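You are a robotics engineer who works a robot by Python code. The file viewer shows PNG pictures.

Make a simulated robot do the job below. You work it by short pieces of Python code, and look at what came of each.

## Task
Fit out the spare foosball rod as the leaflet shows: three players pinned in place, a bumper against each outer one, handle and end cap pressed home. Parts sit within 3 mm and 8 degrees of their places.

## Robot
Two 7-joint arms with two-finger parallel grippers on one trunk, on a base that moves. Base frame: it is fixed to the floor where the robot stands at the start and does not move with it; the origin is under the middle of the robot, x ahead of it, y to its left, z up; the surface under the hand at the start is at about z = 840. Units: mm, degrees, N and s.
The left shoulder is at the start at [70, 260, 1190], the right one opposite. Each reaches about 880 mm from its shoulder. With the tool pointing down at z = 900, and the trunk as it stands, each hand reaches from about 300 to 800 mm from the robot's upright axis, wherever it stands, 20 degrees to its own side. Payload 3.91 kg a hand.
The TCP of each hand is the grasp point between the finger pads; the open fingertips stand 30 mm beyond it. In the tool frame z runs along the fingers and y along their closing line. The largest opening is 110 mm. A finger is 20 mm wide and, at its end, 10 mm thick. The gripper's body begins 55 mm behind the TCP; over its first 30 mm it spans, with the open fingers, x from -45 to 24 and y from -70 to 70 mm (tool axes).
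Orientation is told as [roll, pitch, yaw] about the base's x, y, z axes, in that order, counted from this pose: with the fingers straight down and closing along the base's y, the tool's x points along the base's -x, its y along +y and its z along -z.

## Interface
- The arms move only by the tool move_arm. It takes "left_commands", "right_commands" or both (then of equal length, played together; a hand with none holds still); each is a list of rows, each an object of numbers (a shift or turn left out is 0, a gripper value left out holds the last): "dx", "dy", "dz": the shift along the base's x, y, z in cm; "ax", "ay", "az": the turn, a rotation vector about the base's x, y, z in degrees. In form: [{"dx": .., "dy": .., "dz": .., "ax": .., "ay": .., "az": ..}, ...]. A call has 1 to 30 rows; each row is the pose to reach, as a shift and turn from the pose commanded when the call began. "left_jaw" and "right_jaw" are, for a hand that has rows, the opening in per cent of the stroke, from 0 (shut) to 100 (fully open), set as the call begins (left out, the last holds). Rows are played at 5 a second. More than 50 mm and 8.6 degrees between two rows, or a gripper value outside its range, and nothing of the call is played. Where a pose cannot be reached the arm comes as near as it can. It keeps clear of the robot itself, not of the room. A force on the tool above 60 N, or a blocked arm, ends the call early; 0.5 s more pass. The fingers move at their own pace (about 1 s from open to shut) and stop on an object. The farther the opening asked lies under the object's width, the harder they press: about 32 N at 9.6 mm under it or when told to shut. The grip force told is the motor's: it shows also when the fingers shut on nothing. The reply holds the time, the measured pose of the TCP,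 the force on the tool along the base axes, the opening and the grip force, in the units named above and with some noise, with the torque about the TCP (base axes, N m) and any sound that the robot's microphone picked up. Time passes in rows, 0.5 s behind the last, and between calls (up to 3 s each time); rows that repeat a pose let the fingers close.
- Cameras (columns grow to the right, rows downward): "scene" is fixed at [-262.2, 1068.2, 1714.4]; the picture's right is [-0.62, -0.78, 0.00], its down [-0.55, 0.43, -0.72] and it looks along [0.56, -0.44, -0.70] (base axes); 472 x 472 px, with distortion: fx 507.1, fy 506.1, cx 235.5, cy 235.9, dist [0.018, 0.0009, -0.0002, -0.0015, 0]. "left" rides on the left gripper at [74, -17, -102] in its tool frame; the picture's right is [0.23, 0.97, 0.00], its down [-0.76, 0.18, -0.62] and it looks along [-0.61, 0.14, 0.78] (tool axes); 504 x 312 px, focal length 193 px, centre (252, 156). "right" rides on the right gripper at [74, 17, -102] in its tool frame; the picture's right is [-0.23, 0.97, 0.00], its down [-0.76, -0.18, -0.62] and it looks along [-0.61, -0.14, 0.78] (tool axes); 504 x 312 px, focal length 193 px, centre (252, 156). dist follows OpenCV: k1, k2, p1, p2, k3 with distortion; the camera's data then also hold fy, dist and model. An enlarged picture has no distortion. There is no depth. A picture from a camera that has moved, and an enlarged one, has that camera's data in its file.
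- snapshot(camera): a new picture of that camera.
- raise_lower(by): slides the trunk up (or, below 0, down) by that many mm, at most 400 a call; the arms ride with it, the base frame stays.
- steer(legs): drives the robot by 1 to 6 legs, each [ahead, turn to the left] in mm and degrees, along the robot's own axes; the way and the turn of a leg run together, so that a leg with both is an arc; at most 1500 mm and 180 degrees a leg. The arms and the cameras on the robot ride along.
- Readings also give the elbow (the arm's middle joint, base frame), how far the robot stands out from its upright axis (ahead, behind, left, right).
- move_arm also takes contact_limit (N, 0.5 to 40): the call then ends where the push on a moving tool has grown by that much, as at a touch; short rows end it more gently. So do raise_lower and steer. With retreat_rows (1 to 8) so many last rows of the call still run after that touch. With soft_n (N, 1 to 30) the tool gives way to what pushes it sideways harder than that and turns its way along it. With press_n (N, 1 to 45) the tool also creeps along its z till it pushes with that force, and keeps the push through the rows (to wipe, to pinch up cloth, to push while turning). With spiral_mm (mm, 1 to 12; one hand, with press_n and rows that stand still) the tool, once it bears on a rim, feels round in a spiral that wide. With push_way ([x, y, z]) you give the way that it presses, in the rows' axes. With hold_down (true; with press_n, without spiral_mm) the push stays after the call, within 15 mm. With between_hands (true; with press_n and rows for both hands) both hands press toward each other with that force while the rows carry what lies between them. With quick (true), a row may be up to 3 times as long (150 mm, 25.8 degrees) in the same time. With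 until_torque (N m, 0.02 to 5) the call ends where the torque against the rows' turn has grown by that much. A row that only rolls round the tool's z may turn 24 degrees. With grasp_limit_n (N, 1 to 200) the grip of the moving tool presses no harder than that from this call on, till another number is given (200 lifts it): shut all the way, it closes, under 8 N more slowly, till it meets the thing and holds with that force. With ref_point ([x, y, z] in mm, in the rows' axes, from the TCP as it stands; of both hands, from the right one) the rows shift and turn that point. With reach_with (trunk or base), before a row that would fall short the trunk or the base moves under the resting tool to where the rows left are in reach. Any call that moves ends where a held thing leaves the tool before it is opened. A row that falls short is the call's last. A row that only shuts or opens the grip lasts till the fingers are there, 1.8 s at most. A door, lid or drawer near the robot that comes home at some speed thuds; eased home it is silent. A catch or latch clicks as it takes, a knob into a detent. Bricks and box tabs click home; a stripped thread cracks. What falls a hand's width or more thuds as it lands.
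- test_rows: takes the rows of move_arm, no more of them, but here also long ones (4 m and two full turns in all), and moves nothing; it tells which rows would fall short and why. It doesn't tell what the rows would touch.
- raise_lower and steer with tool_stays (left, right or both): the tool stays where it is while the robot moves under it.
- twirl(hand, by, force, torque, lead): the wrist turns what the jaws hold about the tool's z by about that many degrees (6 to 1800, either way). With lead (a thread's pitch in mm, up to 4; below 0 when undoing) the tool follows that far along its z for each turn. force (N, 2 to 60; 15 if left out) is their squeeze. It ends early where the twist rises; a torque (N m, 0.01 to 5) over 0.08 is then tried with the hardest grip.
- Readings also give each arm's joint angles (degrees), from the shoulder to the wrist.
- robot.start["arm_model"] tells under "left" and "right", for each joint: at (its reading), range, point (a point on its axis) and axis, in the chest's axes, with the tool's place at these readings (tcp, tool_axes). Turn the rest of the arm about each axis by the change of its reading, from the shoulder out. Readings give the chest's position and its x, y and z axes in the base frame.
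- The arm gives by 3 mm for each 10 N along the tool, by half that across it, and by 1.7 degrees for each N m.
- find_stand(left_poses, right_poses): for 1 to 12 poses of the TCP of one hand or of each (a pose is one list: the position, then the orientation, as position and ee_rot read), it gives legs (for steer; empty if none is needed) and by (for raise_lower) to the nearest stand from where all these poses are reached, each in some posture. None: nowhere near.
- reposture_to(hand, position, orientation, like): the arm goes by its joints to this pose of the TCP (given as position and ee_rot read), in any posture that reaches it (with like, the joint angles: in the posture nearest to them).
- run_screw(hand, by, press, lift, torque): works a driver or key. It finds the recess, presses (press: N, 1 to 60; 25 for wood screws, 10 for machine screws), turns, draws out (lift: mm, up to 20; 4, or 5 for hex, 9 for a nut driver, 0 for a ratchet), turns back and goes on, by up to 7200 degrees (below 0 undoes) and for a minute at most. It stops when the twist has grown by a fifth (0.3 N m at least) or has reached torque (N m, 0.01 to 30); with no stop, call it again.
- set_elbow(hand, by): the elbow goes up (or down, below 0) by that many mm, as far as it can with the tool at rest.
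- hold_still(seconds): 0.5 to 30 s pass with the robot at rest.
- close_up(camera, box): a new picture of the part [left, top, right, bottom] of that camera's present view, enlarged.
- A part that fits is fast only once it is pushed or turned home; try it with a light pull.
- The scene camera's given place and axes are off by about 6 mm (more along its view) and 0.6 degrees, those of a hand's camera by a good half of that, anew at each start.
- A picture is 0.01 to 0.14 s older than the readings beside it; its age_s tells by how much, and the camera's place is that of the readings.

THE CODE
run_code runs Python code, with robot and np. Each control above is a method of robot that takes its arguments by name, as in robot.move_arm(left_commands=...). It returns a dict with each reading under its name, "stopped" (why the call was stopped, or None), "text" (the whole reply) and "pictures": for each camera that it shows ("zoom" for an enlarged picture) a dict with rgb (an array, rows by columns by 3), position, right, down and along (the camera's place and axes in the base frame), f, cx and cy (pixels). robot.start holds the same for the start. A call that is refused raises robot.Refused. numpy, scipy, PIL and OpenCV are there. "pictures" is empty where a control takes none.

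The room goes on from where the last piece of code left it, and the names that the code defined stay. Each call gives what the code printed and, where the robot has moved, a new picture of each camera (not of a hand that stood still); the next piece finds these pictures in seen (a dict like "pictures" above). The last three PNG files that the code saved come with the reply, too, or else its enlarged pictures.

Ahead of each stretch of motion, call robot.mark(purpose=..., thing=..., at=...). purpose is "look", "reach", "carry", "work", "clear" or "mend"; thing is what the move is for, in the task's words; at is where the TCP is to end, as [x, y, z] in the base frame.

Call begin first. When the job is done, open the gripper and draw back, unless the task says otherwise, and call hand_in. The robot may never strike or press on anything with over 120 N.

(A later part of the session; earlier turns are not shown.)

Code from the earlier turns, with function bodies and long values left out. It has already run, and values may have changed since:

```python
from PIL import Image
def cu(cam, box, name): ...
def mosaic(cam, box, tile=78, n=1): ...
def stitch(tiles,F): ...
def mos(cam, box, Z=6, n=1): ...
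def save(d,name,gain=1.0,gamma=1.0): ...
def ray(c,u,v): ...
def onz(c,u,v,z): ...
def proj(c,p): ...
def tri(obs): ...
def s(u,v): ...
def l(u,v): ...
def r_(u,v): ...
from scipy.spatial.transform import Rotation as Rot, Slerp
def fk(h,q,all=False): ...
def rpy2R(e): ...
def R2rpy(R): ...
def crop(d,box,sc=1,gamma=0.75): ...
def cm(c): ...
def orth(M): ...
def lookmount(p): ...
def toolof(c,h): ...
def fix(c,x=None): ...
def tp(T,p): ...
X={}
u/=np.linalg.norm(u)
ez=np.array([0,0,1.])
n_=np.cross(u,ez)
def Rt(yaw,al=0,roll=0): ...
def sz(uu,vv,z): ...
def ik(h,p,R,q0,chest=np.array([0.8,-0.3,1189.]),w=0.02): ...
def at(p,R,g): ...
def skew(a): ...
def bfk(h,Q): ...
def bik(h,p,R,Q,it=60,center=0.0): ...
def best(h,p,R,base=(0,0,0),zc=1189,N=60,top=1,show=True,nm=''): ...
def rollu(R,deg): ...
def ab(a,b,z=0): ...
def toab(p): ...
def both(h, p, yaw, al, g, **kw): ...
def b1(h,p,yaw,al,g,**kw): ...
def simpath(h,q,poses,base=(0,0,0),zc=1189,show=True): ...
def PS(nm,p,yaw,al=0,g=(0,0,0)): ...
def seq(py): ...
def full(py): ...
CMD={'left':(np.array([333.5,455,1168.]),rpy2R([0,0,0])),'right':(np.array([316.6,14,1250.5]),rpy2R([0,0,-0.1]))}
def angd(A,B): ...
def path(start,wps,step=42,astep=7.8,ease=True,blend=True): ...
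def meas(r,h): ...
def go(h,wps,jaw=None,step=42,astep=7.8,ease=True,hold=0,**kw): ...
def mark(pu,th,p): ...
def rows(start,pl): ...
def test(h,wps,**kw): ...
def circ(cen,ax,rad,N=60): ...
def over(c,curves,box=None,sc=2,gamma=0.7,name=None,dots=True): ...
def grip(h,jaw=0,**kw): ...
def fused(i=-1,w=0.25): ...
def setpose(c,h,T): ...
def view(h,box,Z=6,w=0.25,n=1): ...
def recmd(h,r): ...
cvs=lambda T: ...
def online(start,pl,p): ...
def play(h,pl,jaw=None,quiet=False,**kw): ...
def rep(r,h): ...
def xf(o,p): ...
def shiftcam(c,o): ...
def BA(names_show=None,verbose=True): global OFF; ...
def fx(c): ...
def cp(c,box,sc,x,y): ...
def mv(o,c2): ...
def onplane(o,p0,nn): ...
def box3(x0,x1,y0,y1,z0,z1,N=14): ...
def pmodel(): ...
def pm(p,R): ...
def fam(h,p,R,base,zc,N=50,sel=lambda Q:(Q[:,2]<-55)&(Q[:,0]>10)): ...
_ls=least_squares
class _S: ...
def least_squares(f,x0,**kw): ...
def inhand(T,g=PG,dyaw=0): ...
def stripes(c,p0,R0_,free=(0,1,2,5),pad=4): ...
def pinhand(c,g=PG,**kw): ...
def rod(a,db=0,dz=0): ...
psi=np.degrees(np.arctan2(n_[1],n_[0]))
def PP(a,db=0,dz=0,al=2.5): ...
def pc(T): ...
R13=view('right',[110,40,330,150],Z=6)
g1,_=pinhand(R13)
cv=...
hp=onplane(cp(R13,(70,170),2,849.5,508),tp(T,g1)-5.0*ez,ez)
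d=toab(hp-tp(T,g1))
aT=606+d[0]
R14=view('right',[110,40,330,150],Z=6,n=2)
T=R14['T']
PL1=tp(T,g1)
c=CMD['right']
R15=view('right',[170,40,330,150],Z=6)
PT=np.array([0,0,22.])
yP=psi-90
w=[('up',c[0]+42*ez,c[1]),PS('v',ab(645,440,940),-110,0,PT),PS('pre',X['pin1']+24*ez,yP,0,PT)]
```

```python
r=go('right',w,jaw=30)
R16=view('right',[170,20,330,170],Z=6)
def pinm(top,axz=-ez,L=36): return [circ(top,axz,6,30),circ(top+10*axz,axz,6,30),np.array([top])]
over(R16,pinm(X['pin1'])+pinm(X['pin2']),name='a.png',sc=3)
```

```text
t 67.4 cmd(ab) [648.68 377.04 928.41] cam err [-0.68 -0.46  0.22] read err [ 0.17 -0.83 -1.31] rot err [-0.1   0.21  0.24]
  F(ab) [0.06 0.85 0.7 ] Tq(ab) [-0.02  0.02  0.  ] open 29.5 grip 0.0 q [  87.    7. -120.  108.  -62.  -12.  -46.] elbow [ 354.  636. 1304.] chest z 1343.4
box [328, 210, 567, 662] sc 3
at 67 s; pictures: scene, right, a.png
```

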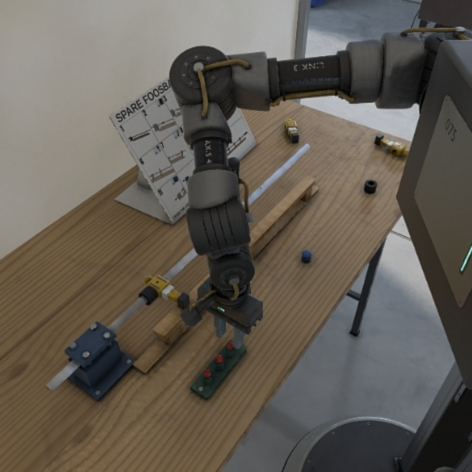

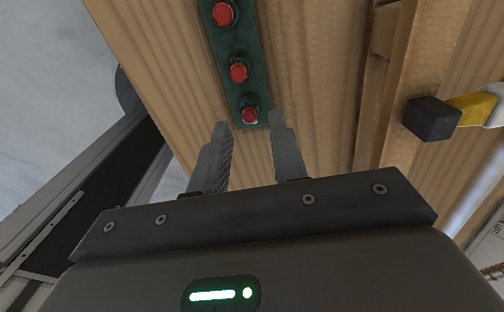

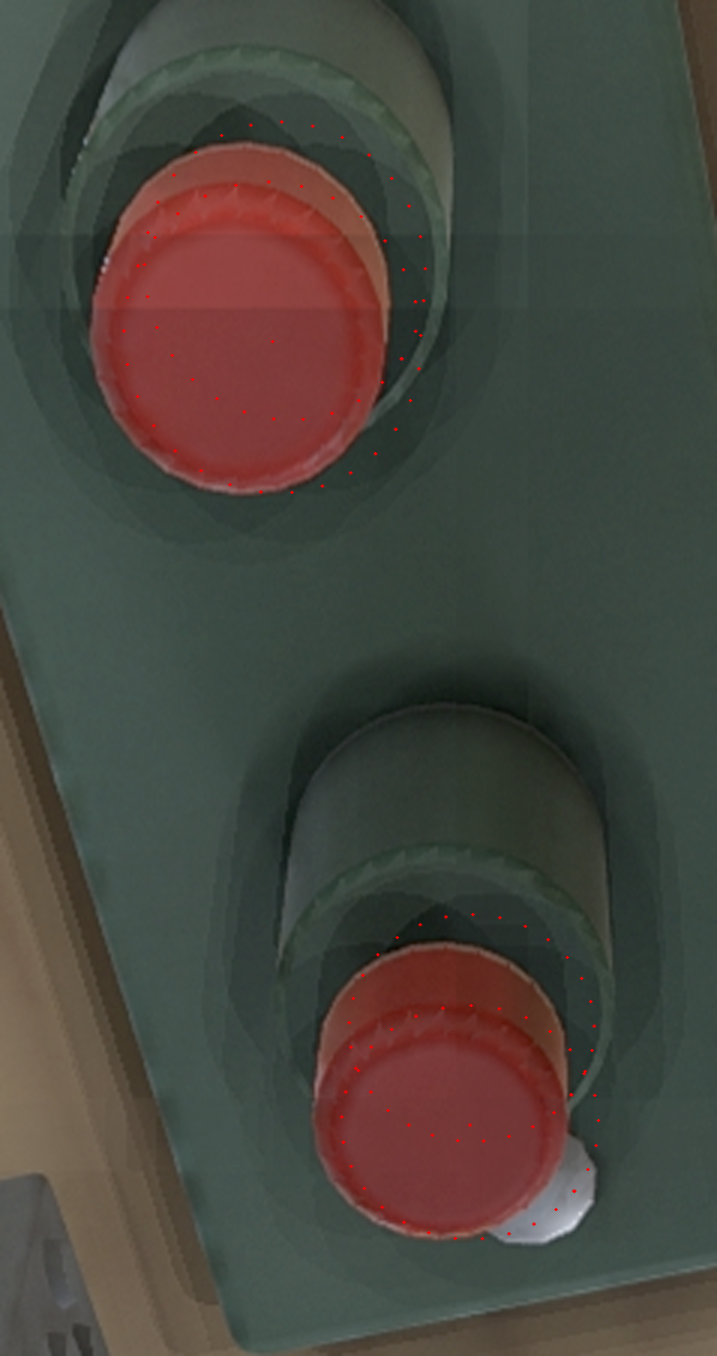

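```python
p1=onplane(cp(R16,(328,210),3,440,1131),X['pin1'],ez); p2=onplane(cp(R16,(328,210),3,237,345),X['pin1'],ez); print(toab(p1),toab(p2))
dcf=CMD['right'][0]-R16['T'][0]; print(toab(dcf))
r=go('right',[PS('g',p1+dcf+1.0*ez,yP,0,PT)],step=12)
r=grip('right')
R17=view('right',[210,90,290,150],Z=6); Image.fromarray(crop(R17,[100,0,400,400],3)).save('b.png')
```

```text
[648.66 375.62 882.41] [684.61 375.61 882.41]
[0.13 0.32 0.27]
t 68.2 cmd(ab) [648.78 375.94 905.68] cam err [-1.    1.72 -2.1 ] read err [-1.06  0.55 -3.08] rot err [-0.05  0.2   0.04]
  F(ab) [-0.82 -0.04  0.2 ] Tq(ab) [ 0.    0.02 -0.01] open 29.5 grip 0.0 q [  84.    6. -121.  105.  -60.  -14.  -48.] elbow [ 354.  636. 1286.] chest z 1343.4
t 69.0 cmd(ab) [648.78 375.94 905.68] cam err [-0.89  1.74 -2.11] read err [-0.94  0.49 -3.08] rot err [-0.05  0.2   0.04]
  F(ab) [-0.17 -0.47 -0.1 ] Tq(ab) [ 0.03 -0.02 -0.02] open 10.5 grip 32.2 q [  84.    6. -121.  105.  -60.  -14.  -48.] elbow [ 354.  636. 1286.] chest z 1343.4
  mean F(ab) [-0.01 -0.47  0.05]
at 69 s; pictures: scene, right, b.png
```

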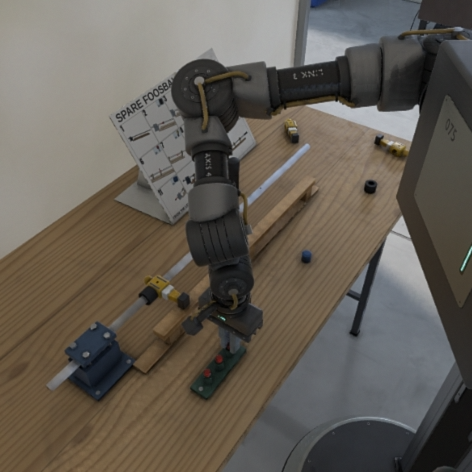

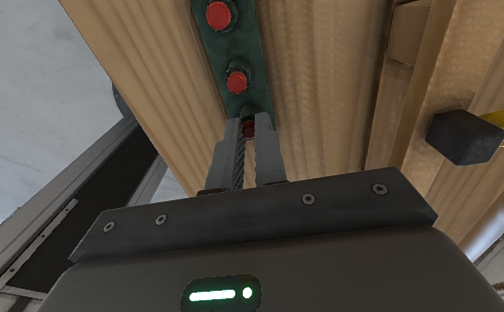

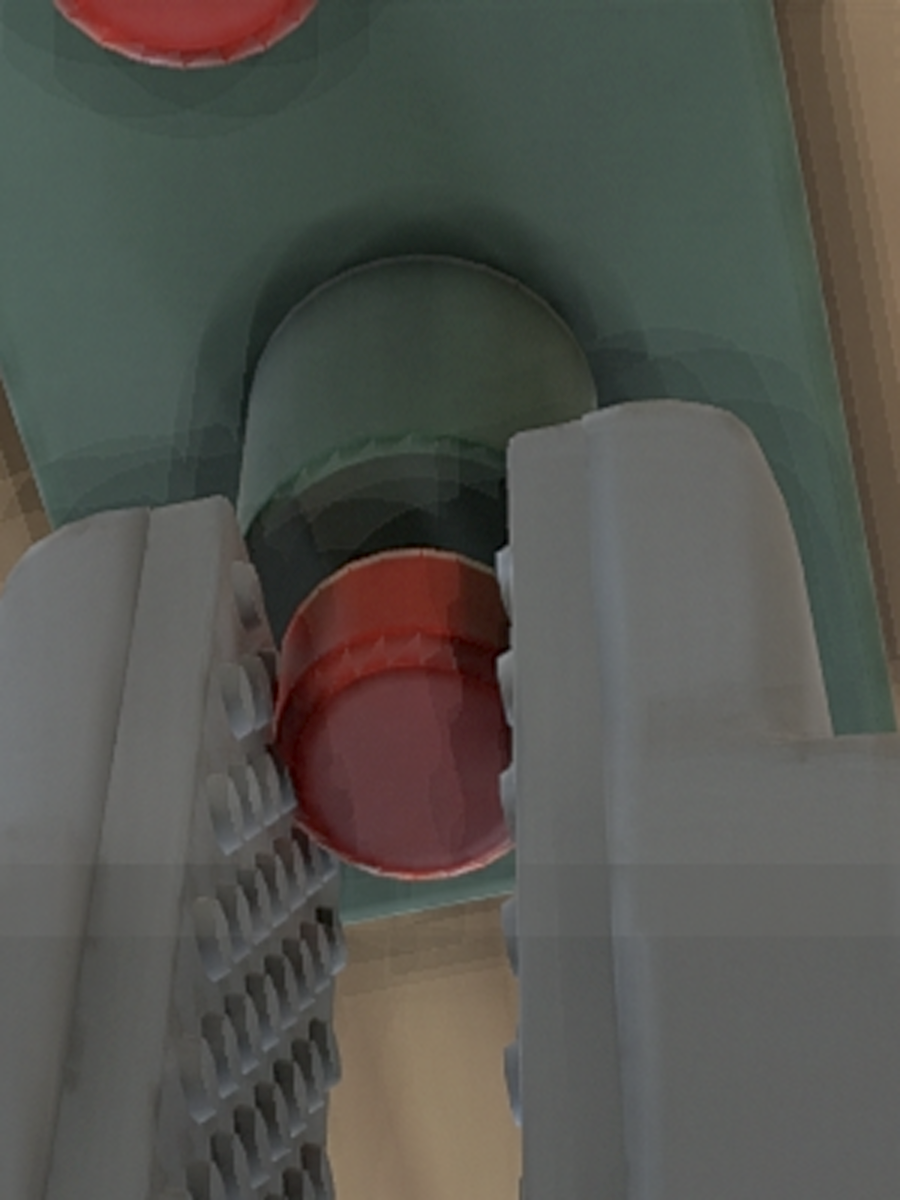

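```python
c=CMD['right']
mark('carry','first pin',at(PL1+9*ez,Rt(yP),PT))
w=[('up',c[0]+45*ez,c[1]),('up2',c[0]+100*ez+30*n_,c[1]),PS('v',PL1+64*ez-25*n_,yP,0,PT),PS('pre',PL1+50*ez,yP,0,PT)]
r=go('right',w,step=28,hold=1)
R18=view('right',[190,50,310,160],Z=6,n=2)
T=R18['T']; RP=np.stack([n_,u,ez],1)
cv=[circ(tp(T,[0,0,z]),ez,rr,30) for z,rr in((22,6),(31,6),(57,2.4))]+[circ(PL1-0.5*ez,ez,2.7,30),box3(-15,11,-12,12,0,0)@RP.T+PL1-0.5*ez]
over(R18,cv,name='a.png',sc=4)
S18=mos('scene',[125,235,200,310],n=3); S18['cam']='scene'; over(S18,cv,name='c.png',sc=6)
```

```text
t 71.6 cmd(ab) [635.63 566.36 994.64] cam err [-1.98  0.56  0.01] read err [-2.09  0.83 -1.24] rot err [-0.03  0.2   0.  ]
  F(ab) [-0.09  0.29 -1.  ] Tq(ab) [-0.01  0.02  0.02] open 10.5 grip 31.8 q [  96.   21. -121.   90.  -62.    6.  -76.] elbow [ 425.  564. 1368.] chest z 1342.9
box [207, 192, 483, 574] sc 4
box [107, 128, 293, 366] sc 6
at 72 s; pictures: scene, right, a.png, c.png
```

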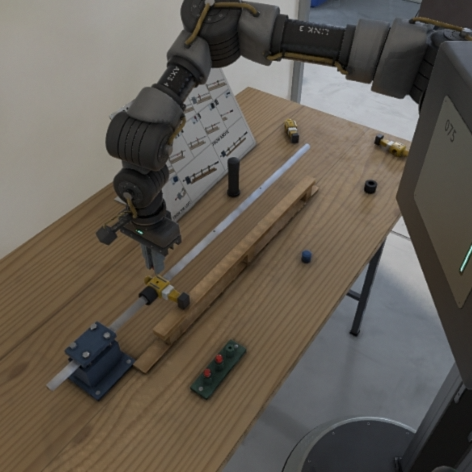

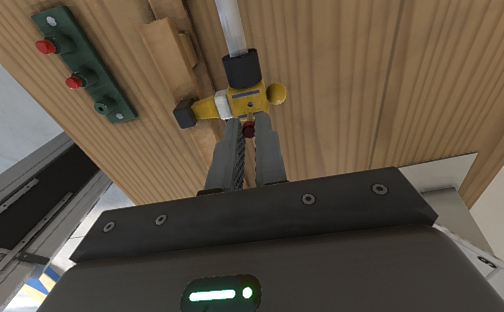

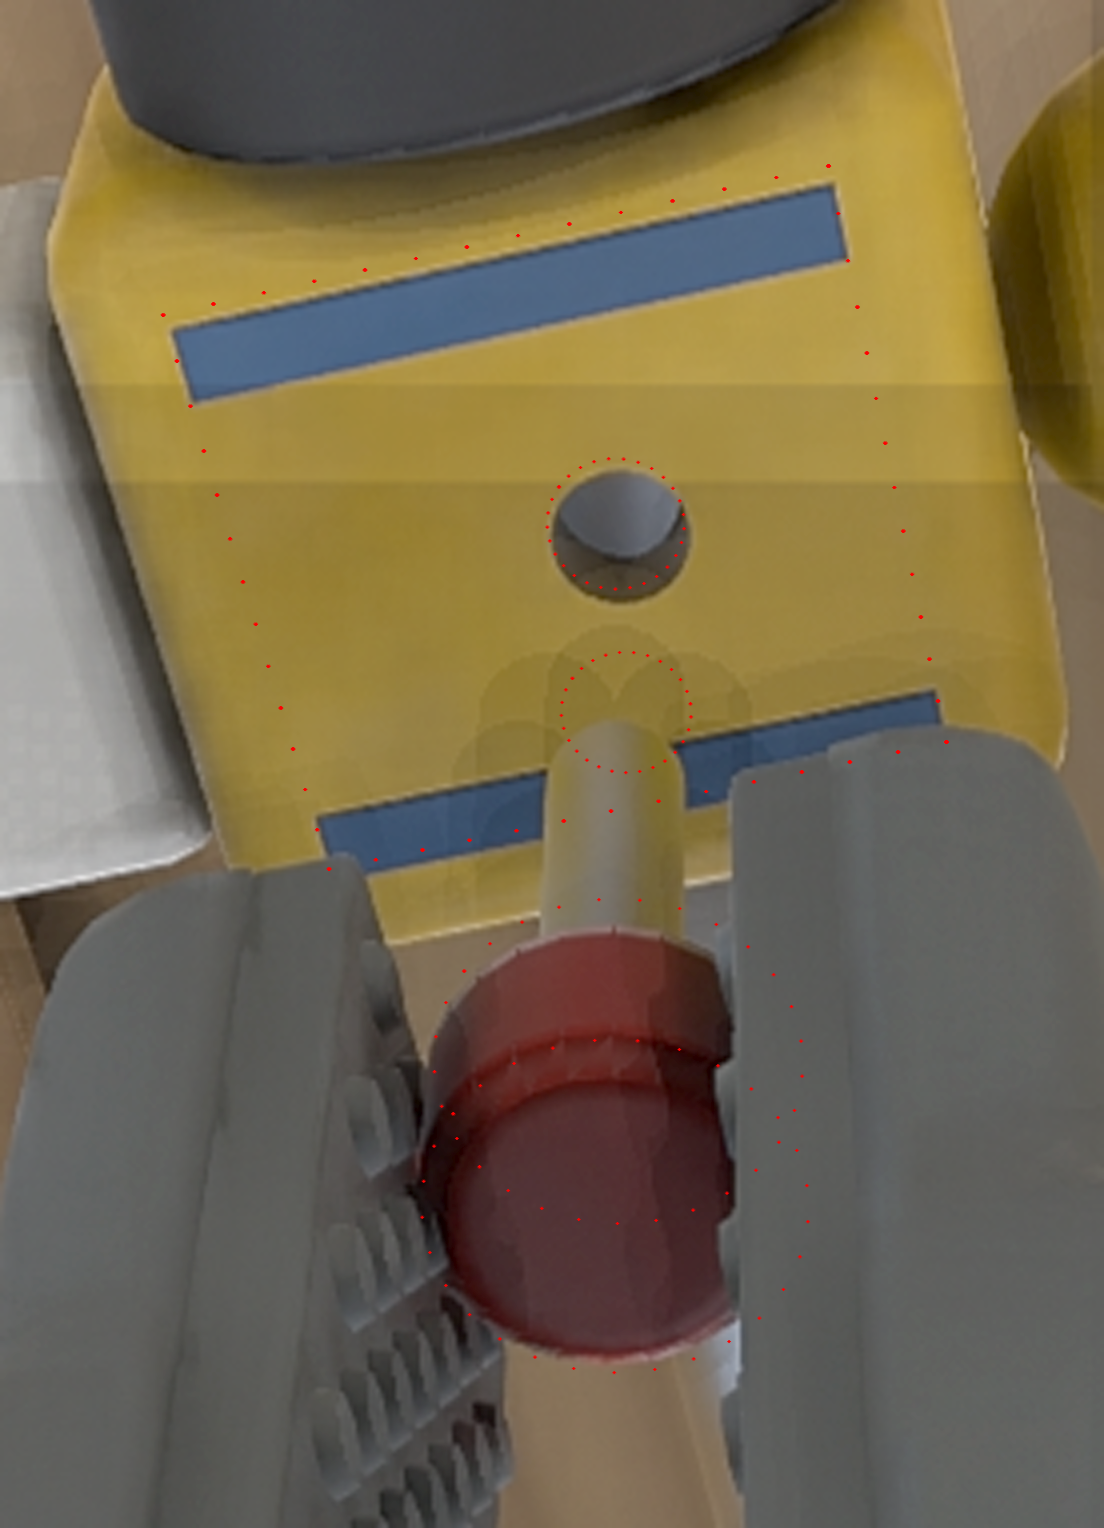

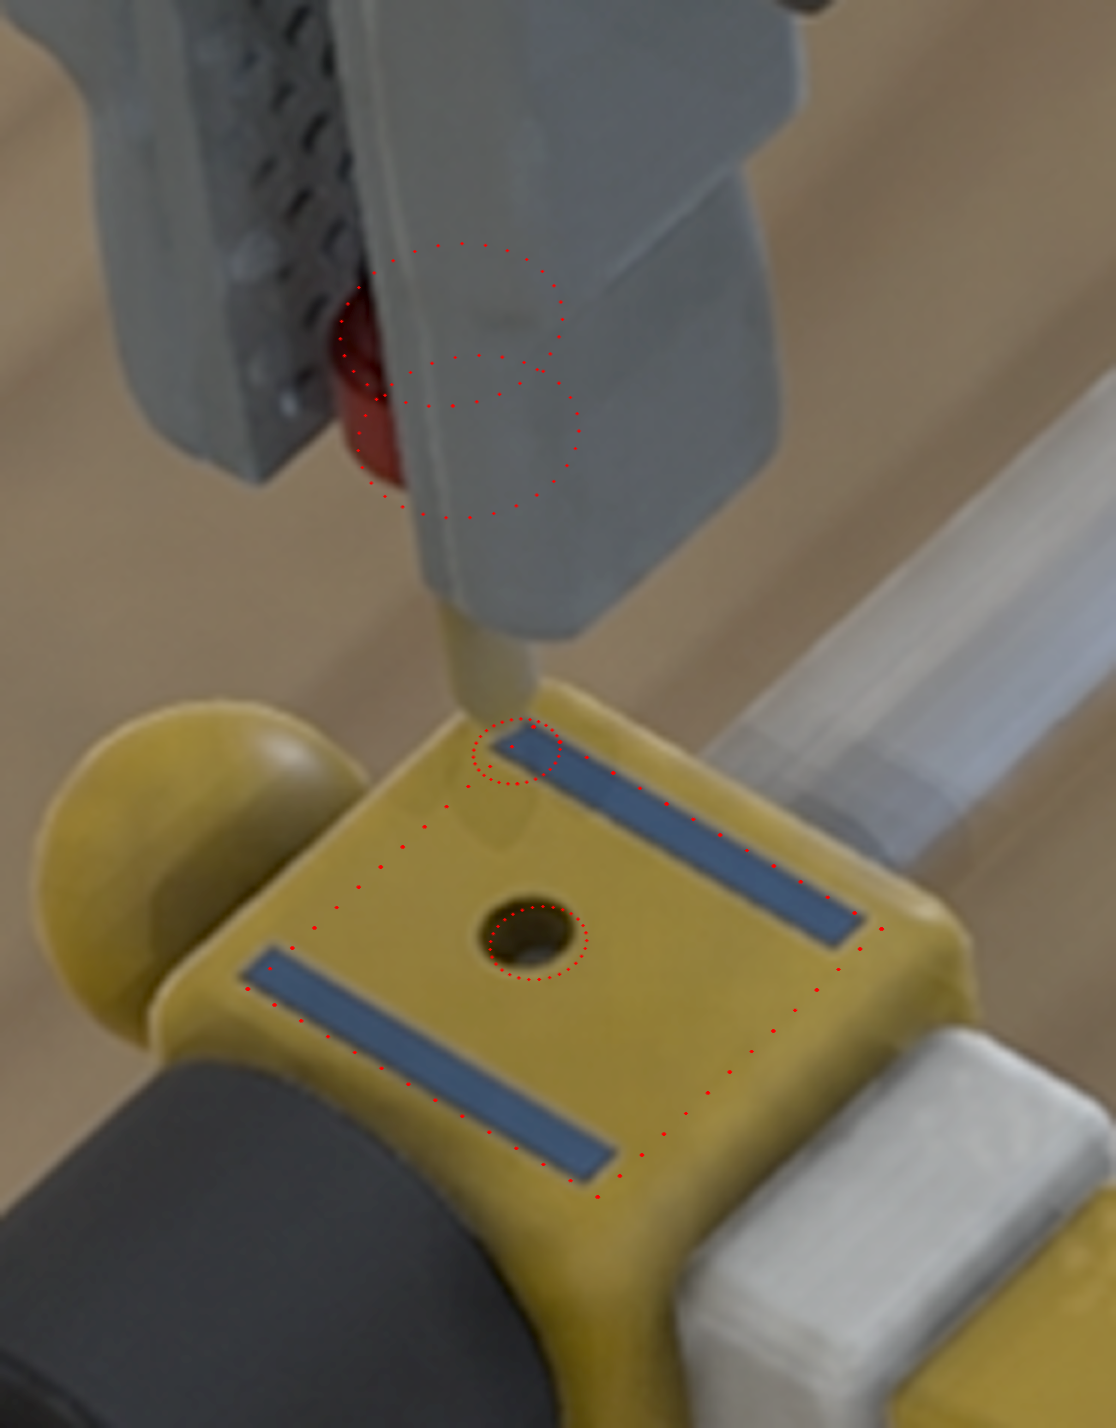

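```python
def pnp(obs,p0,R0_):
    def f(x):
        R_=R0_@Rot.from_euler('z',x[3],degrees=True).as_matrix()
        return np.concatenate([proj(fx(o[0]),p0+x[:3]+R_@np.array(m,float))-o[1:] for m,o in obs])
    so=_ls(f,np.zeros(4)+1e-3); return p0+so.x[:3],so.x[3],so.fun.std()
q=lambda x,y: cp(R18,(207,192),4,x,y); qs=lambda x,y: cp(S18,(107,128),6,x,y)
H,yw,e=pnp([((-15,12,0),q(172,330)),((11,12,0),q(833,184)),((11,9,0),q(849,260)),((-15,9,0),q(194,404)),((-15,-9,0),q(317,817)),((11,-9,0),q(935,690)),((0,0,0),q(621,536))],PL1,RP)
print(toab(H),yw,e,'tool',T[1].T@(H-T[0]))
# scene camera shifted so that it sees the hole at H
cs=fx(S18); o,d=ray(cs,*qs(526,931)[1:]); sh=H-(o+d*((H-o)@d)); print('scene shift',toab(sh))
def plane(c,a,b,sh=0):
    o,d1=ray(c,*a[1:]); _,d2=ray(c,*b[1:]); nn=np.cross(d1,d2); nn/=np.linalg.norm(nn); return nn,nn@(o+sh)
n1,d1=plane(fx(R18),q(615,790),q(613.5,925)); n2,d2=plane(cs,qs(488,630),qs(496,690),sh)
for z in (940,945):
    pp=np.linalg.solve(np.array([n1,n2,ez]),[d1,d2,z]); print('axis',toab(pp),'rel',toab(pp-H),'tool',T[1].T@(pp-T[0]))
for nm,o_,s_ in (('hand tip',q(616,721),0),('scene tip',qs(499,730),sh)):
    o,d=ray(fx(o_[0]),*o_[1:]); o=o+s_
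    print(nm,[(round(z),toab(o+d*(z-o[2])/d[2]-H)[:2]) for z in(938,940,942,944)])
# head top far edge & bottom near edge on the plane y=0
for nm,xy in (('head far',(608,1363)),('head near bottom',(612,930)),('head near top',(600,1035))):
    o,d=ray(fx(R18),*q(*xy)[1:]); o=T[1].T@(o-T[0]); d=T[1].T@d; print(nm,[(z,(o+d*(z-o[2])/d[2])[:2]) for z in(21,22,23,29,30)])
```

```text
[634.66 566.36 921.36] -0.11583939490863081 0.2294550897596843 tool [-0.08 -0.37 72.97]
scene shift [-0.56 -1.29 -0.52]
axis [634.23 566.25 940.  ] rel [-0.43 -0.11 18.64] tool [-0.48 -0.47 54.33]
axis [634.12 566.26 945.  ] rel [-0.54 -0.1  23.64] tool [-0.58 -0.47 49.33]
hand tip [(938, array([0.1 , 0.02])), (940, array([1.03, 0.25])), (942, array([1.95, 0.49])), (944, array([2.87, 0.73]))]
scene tip [(938, array([-0.41,  0.09])), (940, array([ 0.8 , -1.25])), (942, array([ 2.  , -2.59])), (944, array([ 3.2 , -3.94]))]
head far [(21, array([-4.83, -1.33])), (22, array([-5.46, -1.49])), (23, array([-6.1 , -1.66])), (29, array([-9.92, -2.63])), (30, array([-10.56,  -2.8 ]))]
head near bottom [(21, array([9.96, 2.26])), (22, array([9.45, 2.13])), (23, array([8.93, 1.99])), (29, array([5.83, 1.19])), (30, array([5.32, 1.06]))]
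head near top [(21, array([6.63, 1.11])), (22, array([6.08, 0.97])), (23, array([5.54, 0.82])), (29, array([ 2.28, -0.03])), (30, array([ 1.74, -0.17]))]
at 72 s; pictures: none, as the robot has not moved
```

```python
c=CMD['right']; c0=c[0]+0.25*u+0.1*n_
mark('work','first pin into the player',c0-43*ez)
r=play('right',[(c0-d*ez,c[1]) for d in(6,12,16,19,22,26,31,36,40,42,42,42)],contact_limit=10)
print(toab(CMD['right'][0]-c0))
```

```text
t 74.3 cmd(ab) [635.88 566.46 956.05] cam err [0.26 0.29 0.95] read err [-1.38  0.29 -0.95] rot err [0.06 0.09 0.08]
  F(ab) [-1.11 -1.17 -3.8 ] Tq(ab) [ 0.03 -0.03  0.  ] open 10.5 grip 32.1 q [  92.   20. -123.   86.  -58.    4.  -77.] elbow [ 419.  573. 1341.] chest z 1343.5
  > stopped in row 11 (right hand): the force on the tool changed by as much as was asked; the commanded pose now lies on the row's line, as far along as the tool got
[  0.    0.  -38.6]
at 74 s; pictures: scene, right
```

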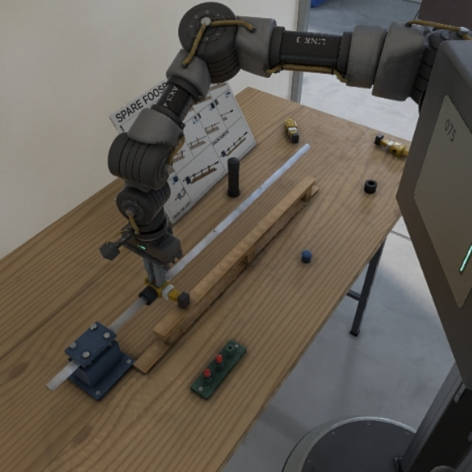

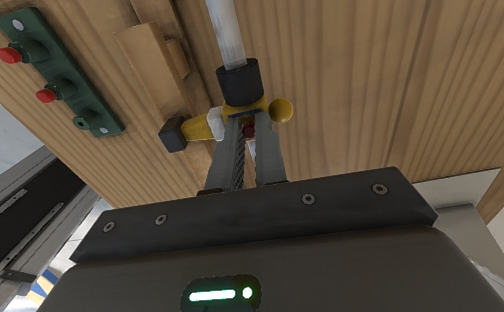

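```python
c=CMD['right']
r=play('right',[c]*6,press_n=20)
print(toab(CMD['right'][0]-c0))
R19=view('right',[190,70,310,160],Z=6,n=2); Image.fromarray(crop(R19,[150,0,600,500],3,0.55)).save('a.png')
S19=mos('scene',[125,245,200,320],n=3); S19['cam']='scene'; Image.fromarray(crop(S19,[80,150,330,400],5,0.6)).save('c.png')
```

```text
t 75.7 cmd(ab) [634.75 566.25 953.15] cam err [-0.18  0.21  0.65] read err [ 0.18 -0.21 -0.65] rot err [0. 0. 0.]
  F(ab) [-4.01  0.16 19.7 ] Tq(ab) [ 0.11 -0.19  0.  ] open 10.5 grip 31.1 q [  92.   19. -123.   85.  -58.    4.  -78.] elbow [ 415.  575. 1341.] chest z 1343.1
  mean F(ab) [-2.76 -0.27 13.54]
[ -1.13  -0.21 -41.5 ]
at 76 s; pictures: scene, right, a.png, c.png
```

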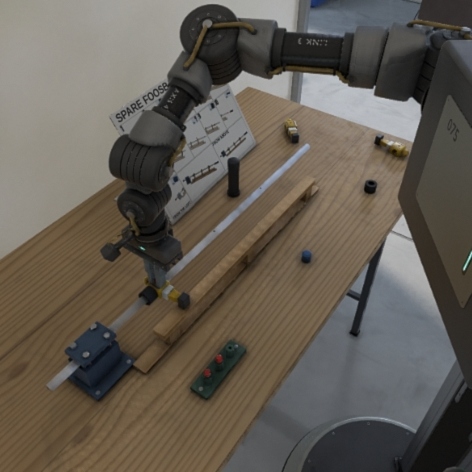

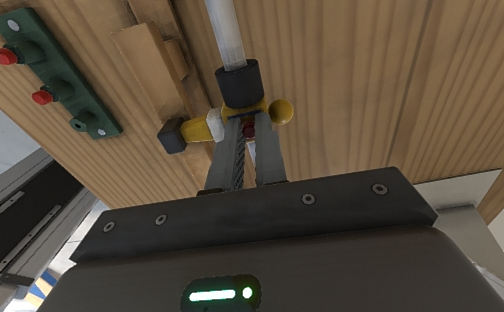

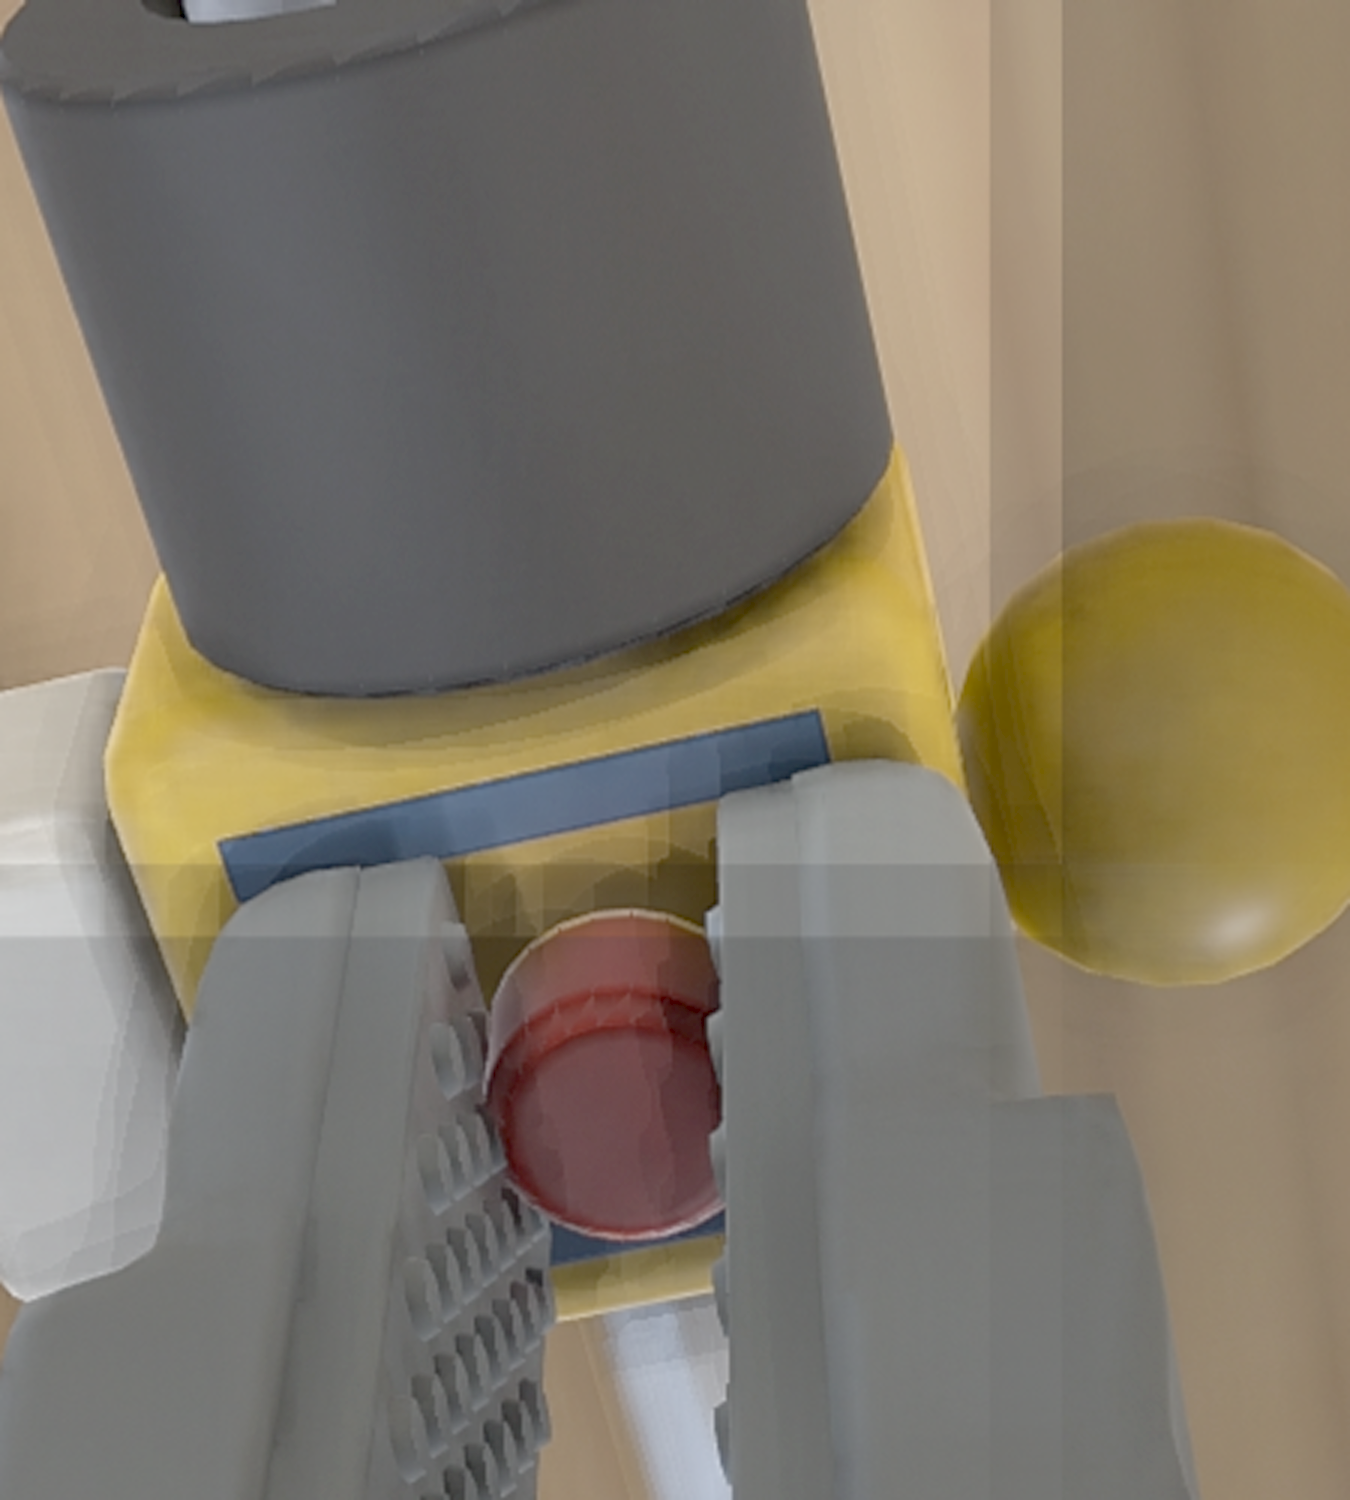

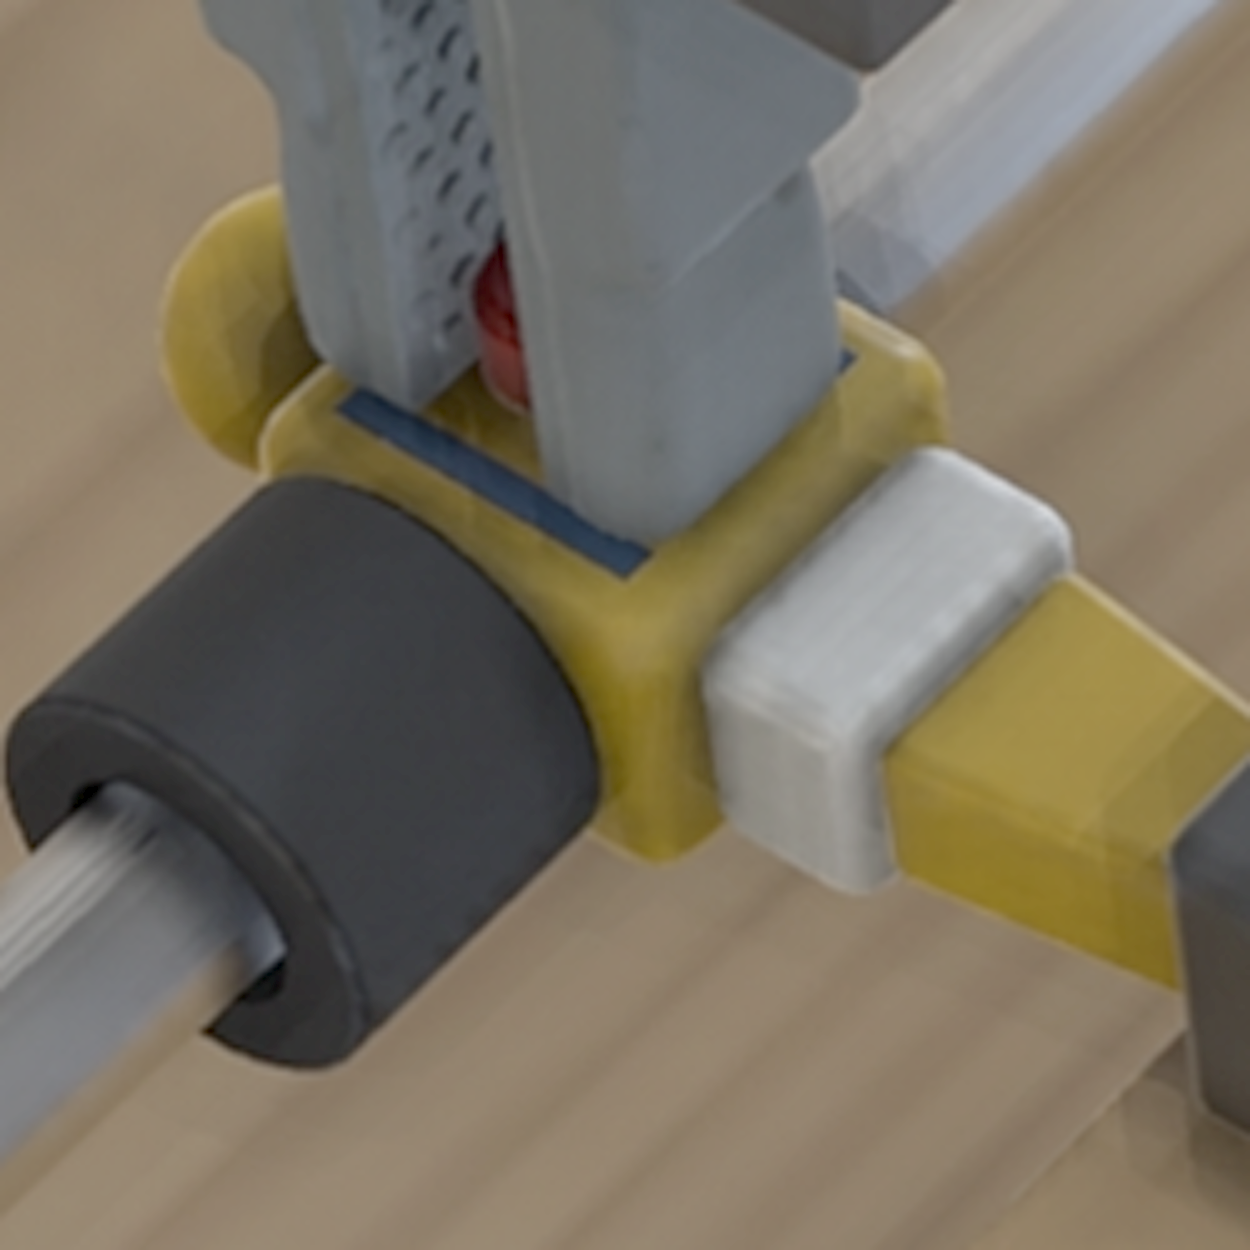

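```python
q=lambda x,y: cp(R19,(150,0),3,x,y); T=R19['T']
H2,yw,e=pnp([((-15,12,0),q(219,843)),((11,12,0),q(819,710)),((11,9,0),q(830,764)),((-15,9,0),q(243,901))],PL1,RP)
print(toab(H2),yw,e,'tool',T[1].T@(H2-T[0]))
for nm,xy in (('head far',(640,1240)),('head near bottom',(632,910)),('head near top',(625,988))):
    o,d=ray(fx(R19),*q(*xy)[1:]); o=T[1].T@(o-T[0]); d=T[1].T@d; print(nm,[(z,(o+d*(z-o[2])/d[2])[:2]) for z in(21,22,23,29,30)])
```

```text
[633.93 565.99 919.95] 1.0686072326896283 1.0297635554803026 tool [-0.86 -0.39 33.19]
head far [(21, array([-5.04, -0.82])), (22, array([-5.68, -0.97])), (23, array([-6.32, -1.13])), (29, array([-10.15,  -2.08])), (30, array([-10.78,  -2.24]))]
head near bottom [(21, array([10.09,  2.37])), (22, array([9.57, 2.24])), (23, array([9.06, 2.11])), (29, array([5.97, 1.32])), (30, array([5.45, 1.18]))]
head near top [(21, array([6.77, 1.31])), (22, array([6.23, 1.17])), (23, array([5.69, 1.03])), (29, array([2.44, 0.18])), (30, array([1.89, 0.04]))]
at 76 s; pictures: none, as the robot has not moved
```

```python
c=CMD['right']
r=play('right',[c,(c[0]+3.2*ez+0.6*u,c[1])],jaw=18)
r=grip('right')
R20=view('right',[190,70,310,160],Z=6,n=2); Image.fromarray(crop(R20,[150,150,600,500],3,0.55)).save('a.png')
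```

```text
t 78.0 cmd(ab) [635.35 566.25 956.35] cam err [-0.34  0.32 -2.45] read err [ 0.05 -0.07 -3.75] rot err [-0.02  0.08  0.11]
  F(ab) [-0.33  1.47 14.  ] Tq(ab) [ 0.2  -0.07  0.06] open 18.2 grip 0.0 q [  92.   19. -123.   85.  -58.    4.  -78.] elbow [ 420.  577. 1338.] chest z 1343.4
t 78.7 cmd(ab) [635.35 566.25 956.35] cam err [ 0.53 -1.06 -2.42] read err [ 0.76 -0.69 -4.55] rot err [0.   0.03 0.06]
  F(ab) [-0.1  -1.07 12.7 ] Tq(ab) [ 0.08 -0.11 -0.02] open 10.8 grip 32.2 q [  92.   19. -123.   86.  -58.    4.  -78.] elbow [ 420.  578. 1338.] chest z 1343.5
  mean F(ab) [-1.22 -0.18 13.34]
at 79 s; pictures: scene, a.png
```

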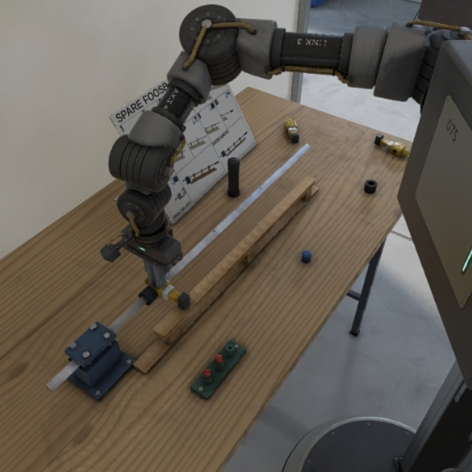

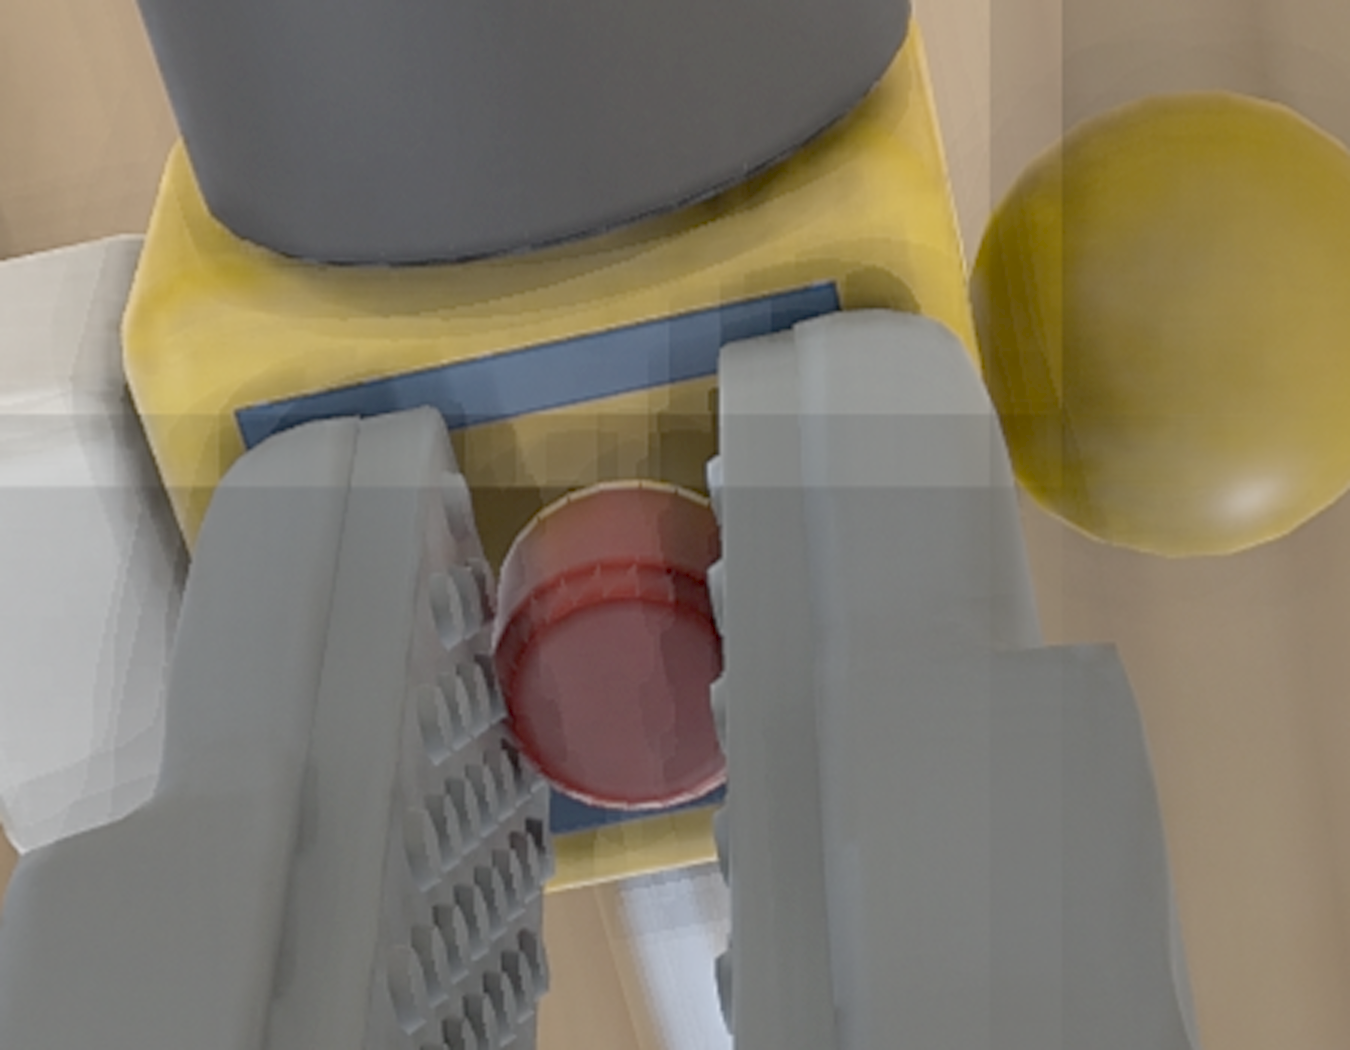

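```python
def unload(h,r):
    m=meas(r,h); T=r['T']; R_=orth(m[1]+T[1]); F=np.array(r[h+'_ft_force']); z=R_[:,2]
    return (m[0]+T[0])/2-(0.33*(F@z)*z+0.15*(F-(F@z)*z))
CMD['right']=(np.r_[CMD['right'][0][:2],unload('right',r)[2]],Rt(yP)); c=CMD['right']; print(toab(c[0]))
tg=(c[0]+7.6*ez-0.2*u+0.2*n_,c[1])
r=play('right',[tg,tg],jaw=18)
R20=view('right',[190,70,310,160],Z=6,n=2); Image.fromarray(crop(R20,[150,150,600,500],3,0.55)).save('a.png')
```

```text
[635.35 566.25 948.67]
t 79.9 cmd(ab) [635.15 566.45 956.27] cam err [-0.26  1.32 -2.05] read err [ 0.77  1.14 -2.77] rot err [-0.23  0.07  0.12]
  F(ab) [ 0.23 -0.77 -0.9 ] Tq(ab) [0.05 0.02 0.02] open 17.5 grip 0.1 q [  92.   20. -122.   86.  -58.    4.  -77.] elbow [ 420.  575. 1342.] chest z 1343.4
at 80 s; pictures: scene, right, a.png
```

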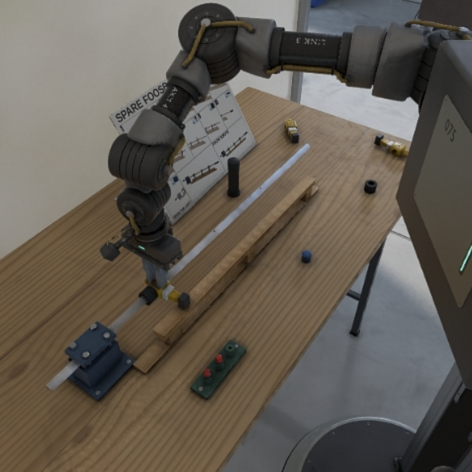

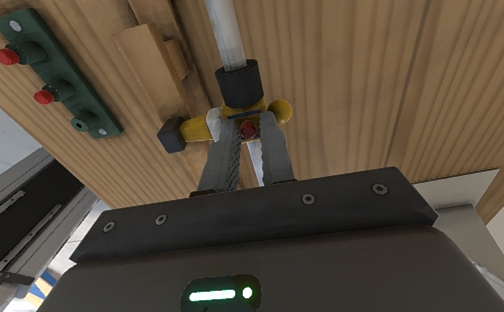

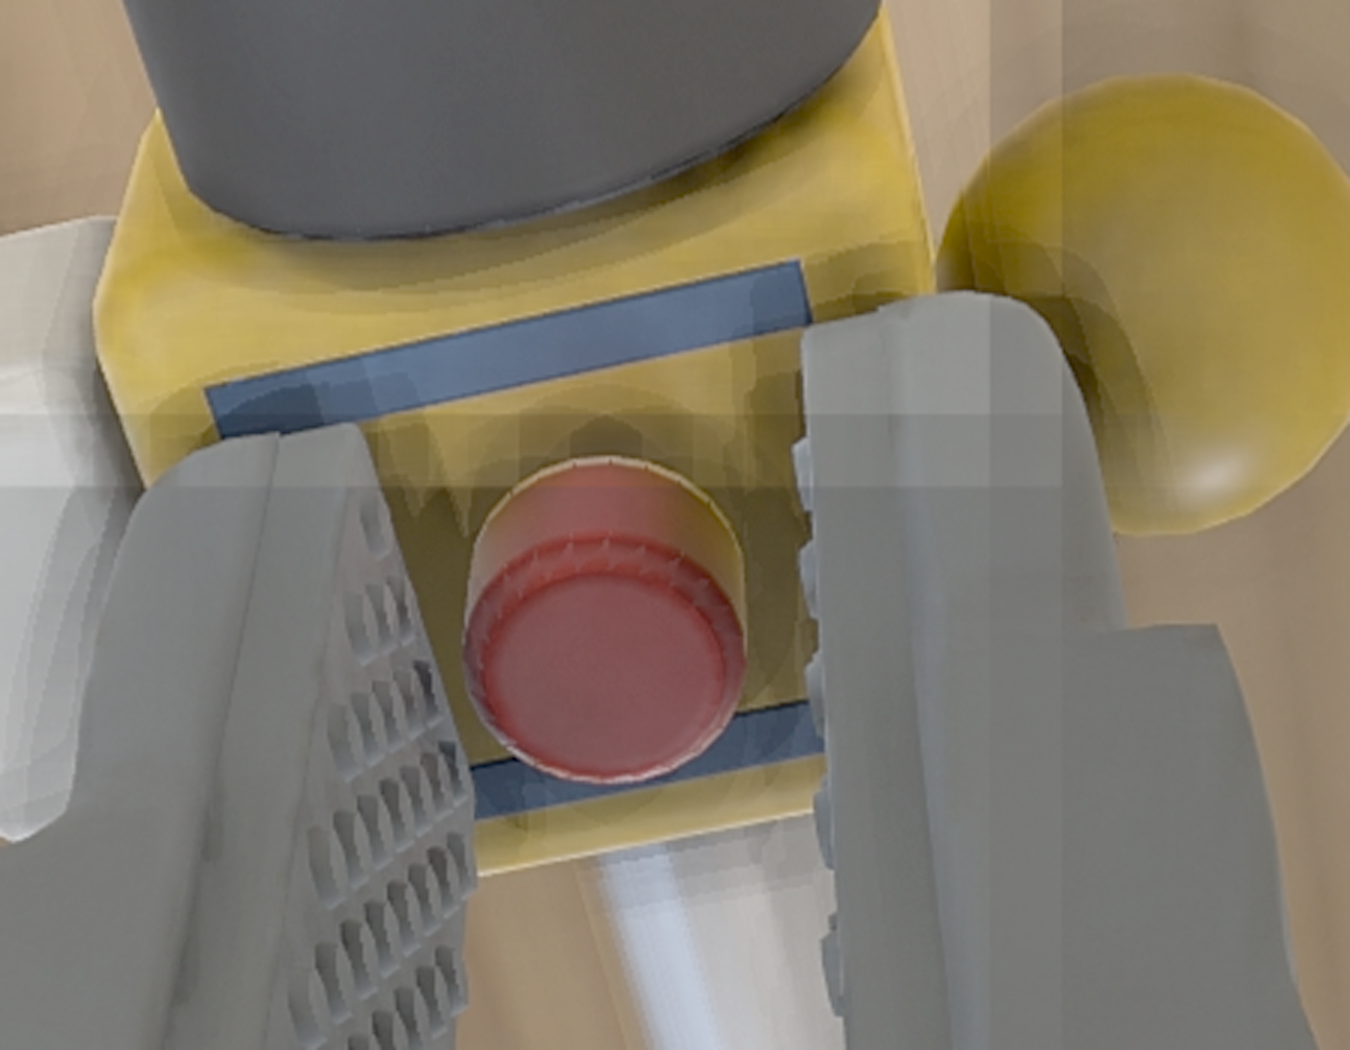

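```python
def gap(c,box,sc,corners,lines,near,left,right,far,p0):
    q=lambda xy: cp(c,box,sc,*xy); cc=fx(c)
    def f(x):
        R_=RP@Rot.from_euler('z',x[3],degrees=True).as_matrix(); p=p0+x[:3]; o=[]
        for m,xy in corners: o+=list(((onplane(q(xy),p,ez)-p)@R_)[:2]-m)
        for y,xy in lines: o.append(((onplane(q(xy),p,ez)-p)@R_)[1]-y)
        return np.array(o)
    so=_ls(f,np.zeros(4)+1e-3); H=p0+so.x[:3]; T=c['T']; print('hole',toab(H),'yaw',so.x[3].round(2),'rms',so.fun.std().round(2),'tool',T[1].T@(H-T[0]))
    for g in(0,1,2,3): print(' near bottom r at gap',g,np.linalg.norm((onplane(q(near),H+g*ez,ez)-H)[:2]).round(2),end=';')
    print()
    for g in(6,7,8,9): print(' at height',g,'L/R/far',[np.linalg.norm((onplane(q(xy),H+g*ez,ez)-H)[:2]).round(2).item() for xy in(left,right,far)])
    return H
H=gap(R20,(150,150),3,[((-15,12),(205,388)),((11,12),(799,260)),((11,9),(812,324))],[(-9,(472,768)),(-9,(810,700)),(-12,(475,818)),(-12,(822,752))],(608,457),(464,655),(746,655),(606,783),PL1)
```

```text
hole [634.27 565.81 921.37] yaw 0.41 rms 0.08 tool [-1.03 -1.33 33.69]
 near bottom r at gap 0 5.05; near bottom r at gap 1 5.58; near bottom r at gap 2 6.11; near bottom r at gap 3 6.64;
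 at height 6 L/R/far [6.4, 6.03, 7.84]
 at height 7 L/R/far [6.23, 5.9, 7.18]
 at height 8 L/R/far [6.13, 5.84, 6.53]
 at height 9 L/R/far [6.08, 5.84, 5.88]
at 80 s; pictures: none, as the robot has not moved
```

```python
c=CMD['right']; tg=(c[0]+11*ez-0.9*u-0.9*n_,c[1])
r=play('right',[tg],quiet=True)
r=play('right',[tg],jaw=0)
r=play('right',[(tg[0]-2.5*ez,tg[1])]+[(tg[0]-3*ez,tg[1])]*8,press_n=25)
S21=mos('scene',[125,245,200,320],n=3); S21['cam']='scene'; Image.fromarray(crop(S21,[80,150,330,400],5,0.6)).save('c.png')
```

```text
t 81.2 cmd(ab) [634.25 565.55 967.27] cam err [ 1.23  1.77 -0.08] read err [ 0.36 -0.55 -1.67] rot err [-0.24  0.07  0.1 ]
  F(ab) [ 0.63 -0.02 -0.2 ] Tq(ab) [-0.02 -0.02 -0.01] open 0.2 grip 25.1 q [  93.   20. -122.   87.  -59.    4.  -77.] elbow [ 420.  572. 1348.] chest z 1343.4
  mean F(ab) [-0.14 -0.01  0.12]
t 83.2 cmd(ab) [634.5  565.31 961.15] cam err [1.02 0.74 0.35] read err [-1.02 -0.74 -0.35] rot err [0. 0. 0.]
  F(ab) [-1.9   0.79 24.1 ] Tq(ab) [-0.04 -0.05 -0.02] open 0.2 grip 24.8 q [  92.   20. -122.   86.  -59.    4.  -77.] elbow [ 420.  574. 1343.] chest z 1343.9
  mean F(ab) [-1.78  0.96 23.56]
  > heard: snap
at 83 s; pictures: scene, right, c.png
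```

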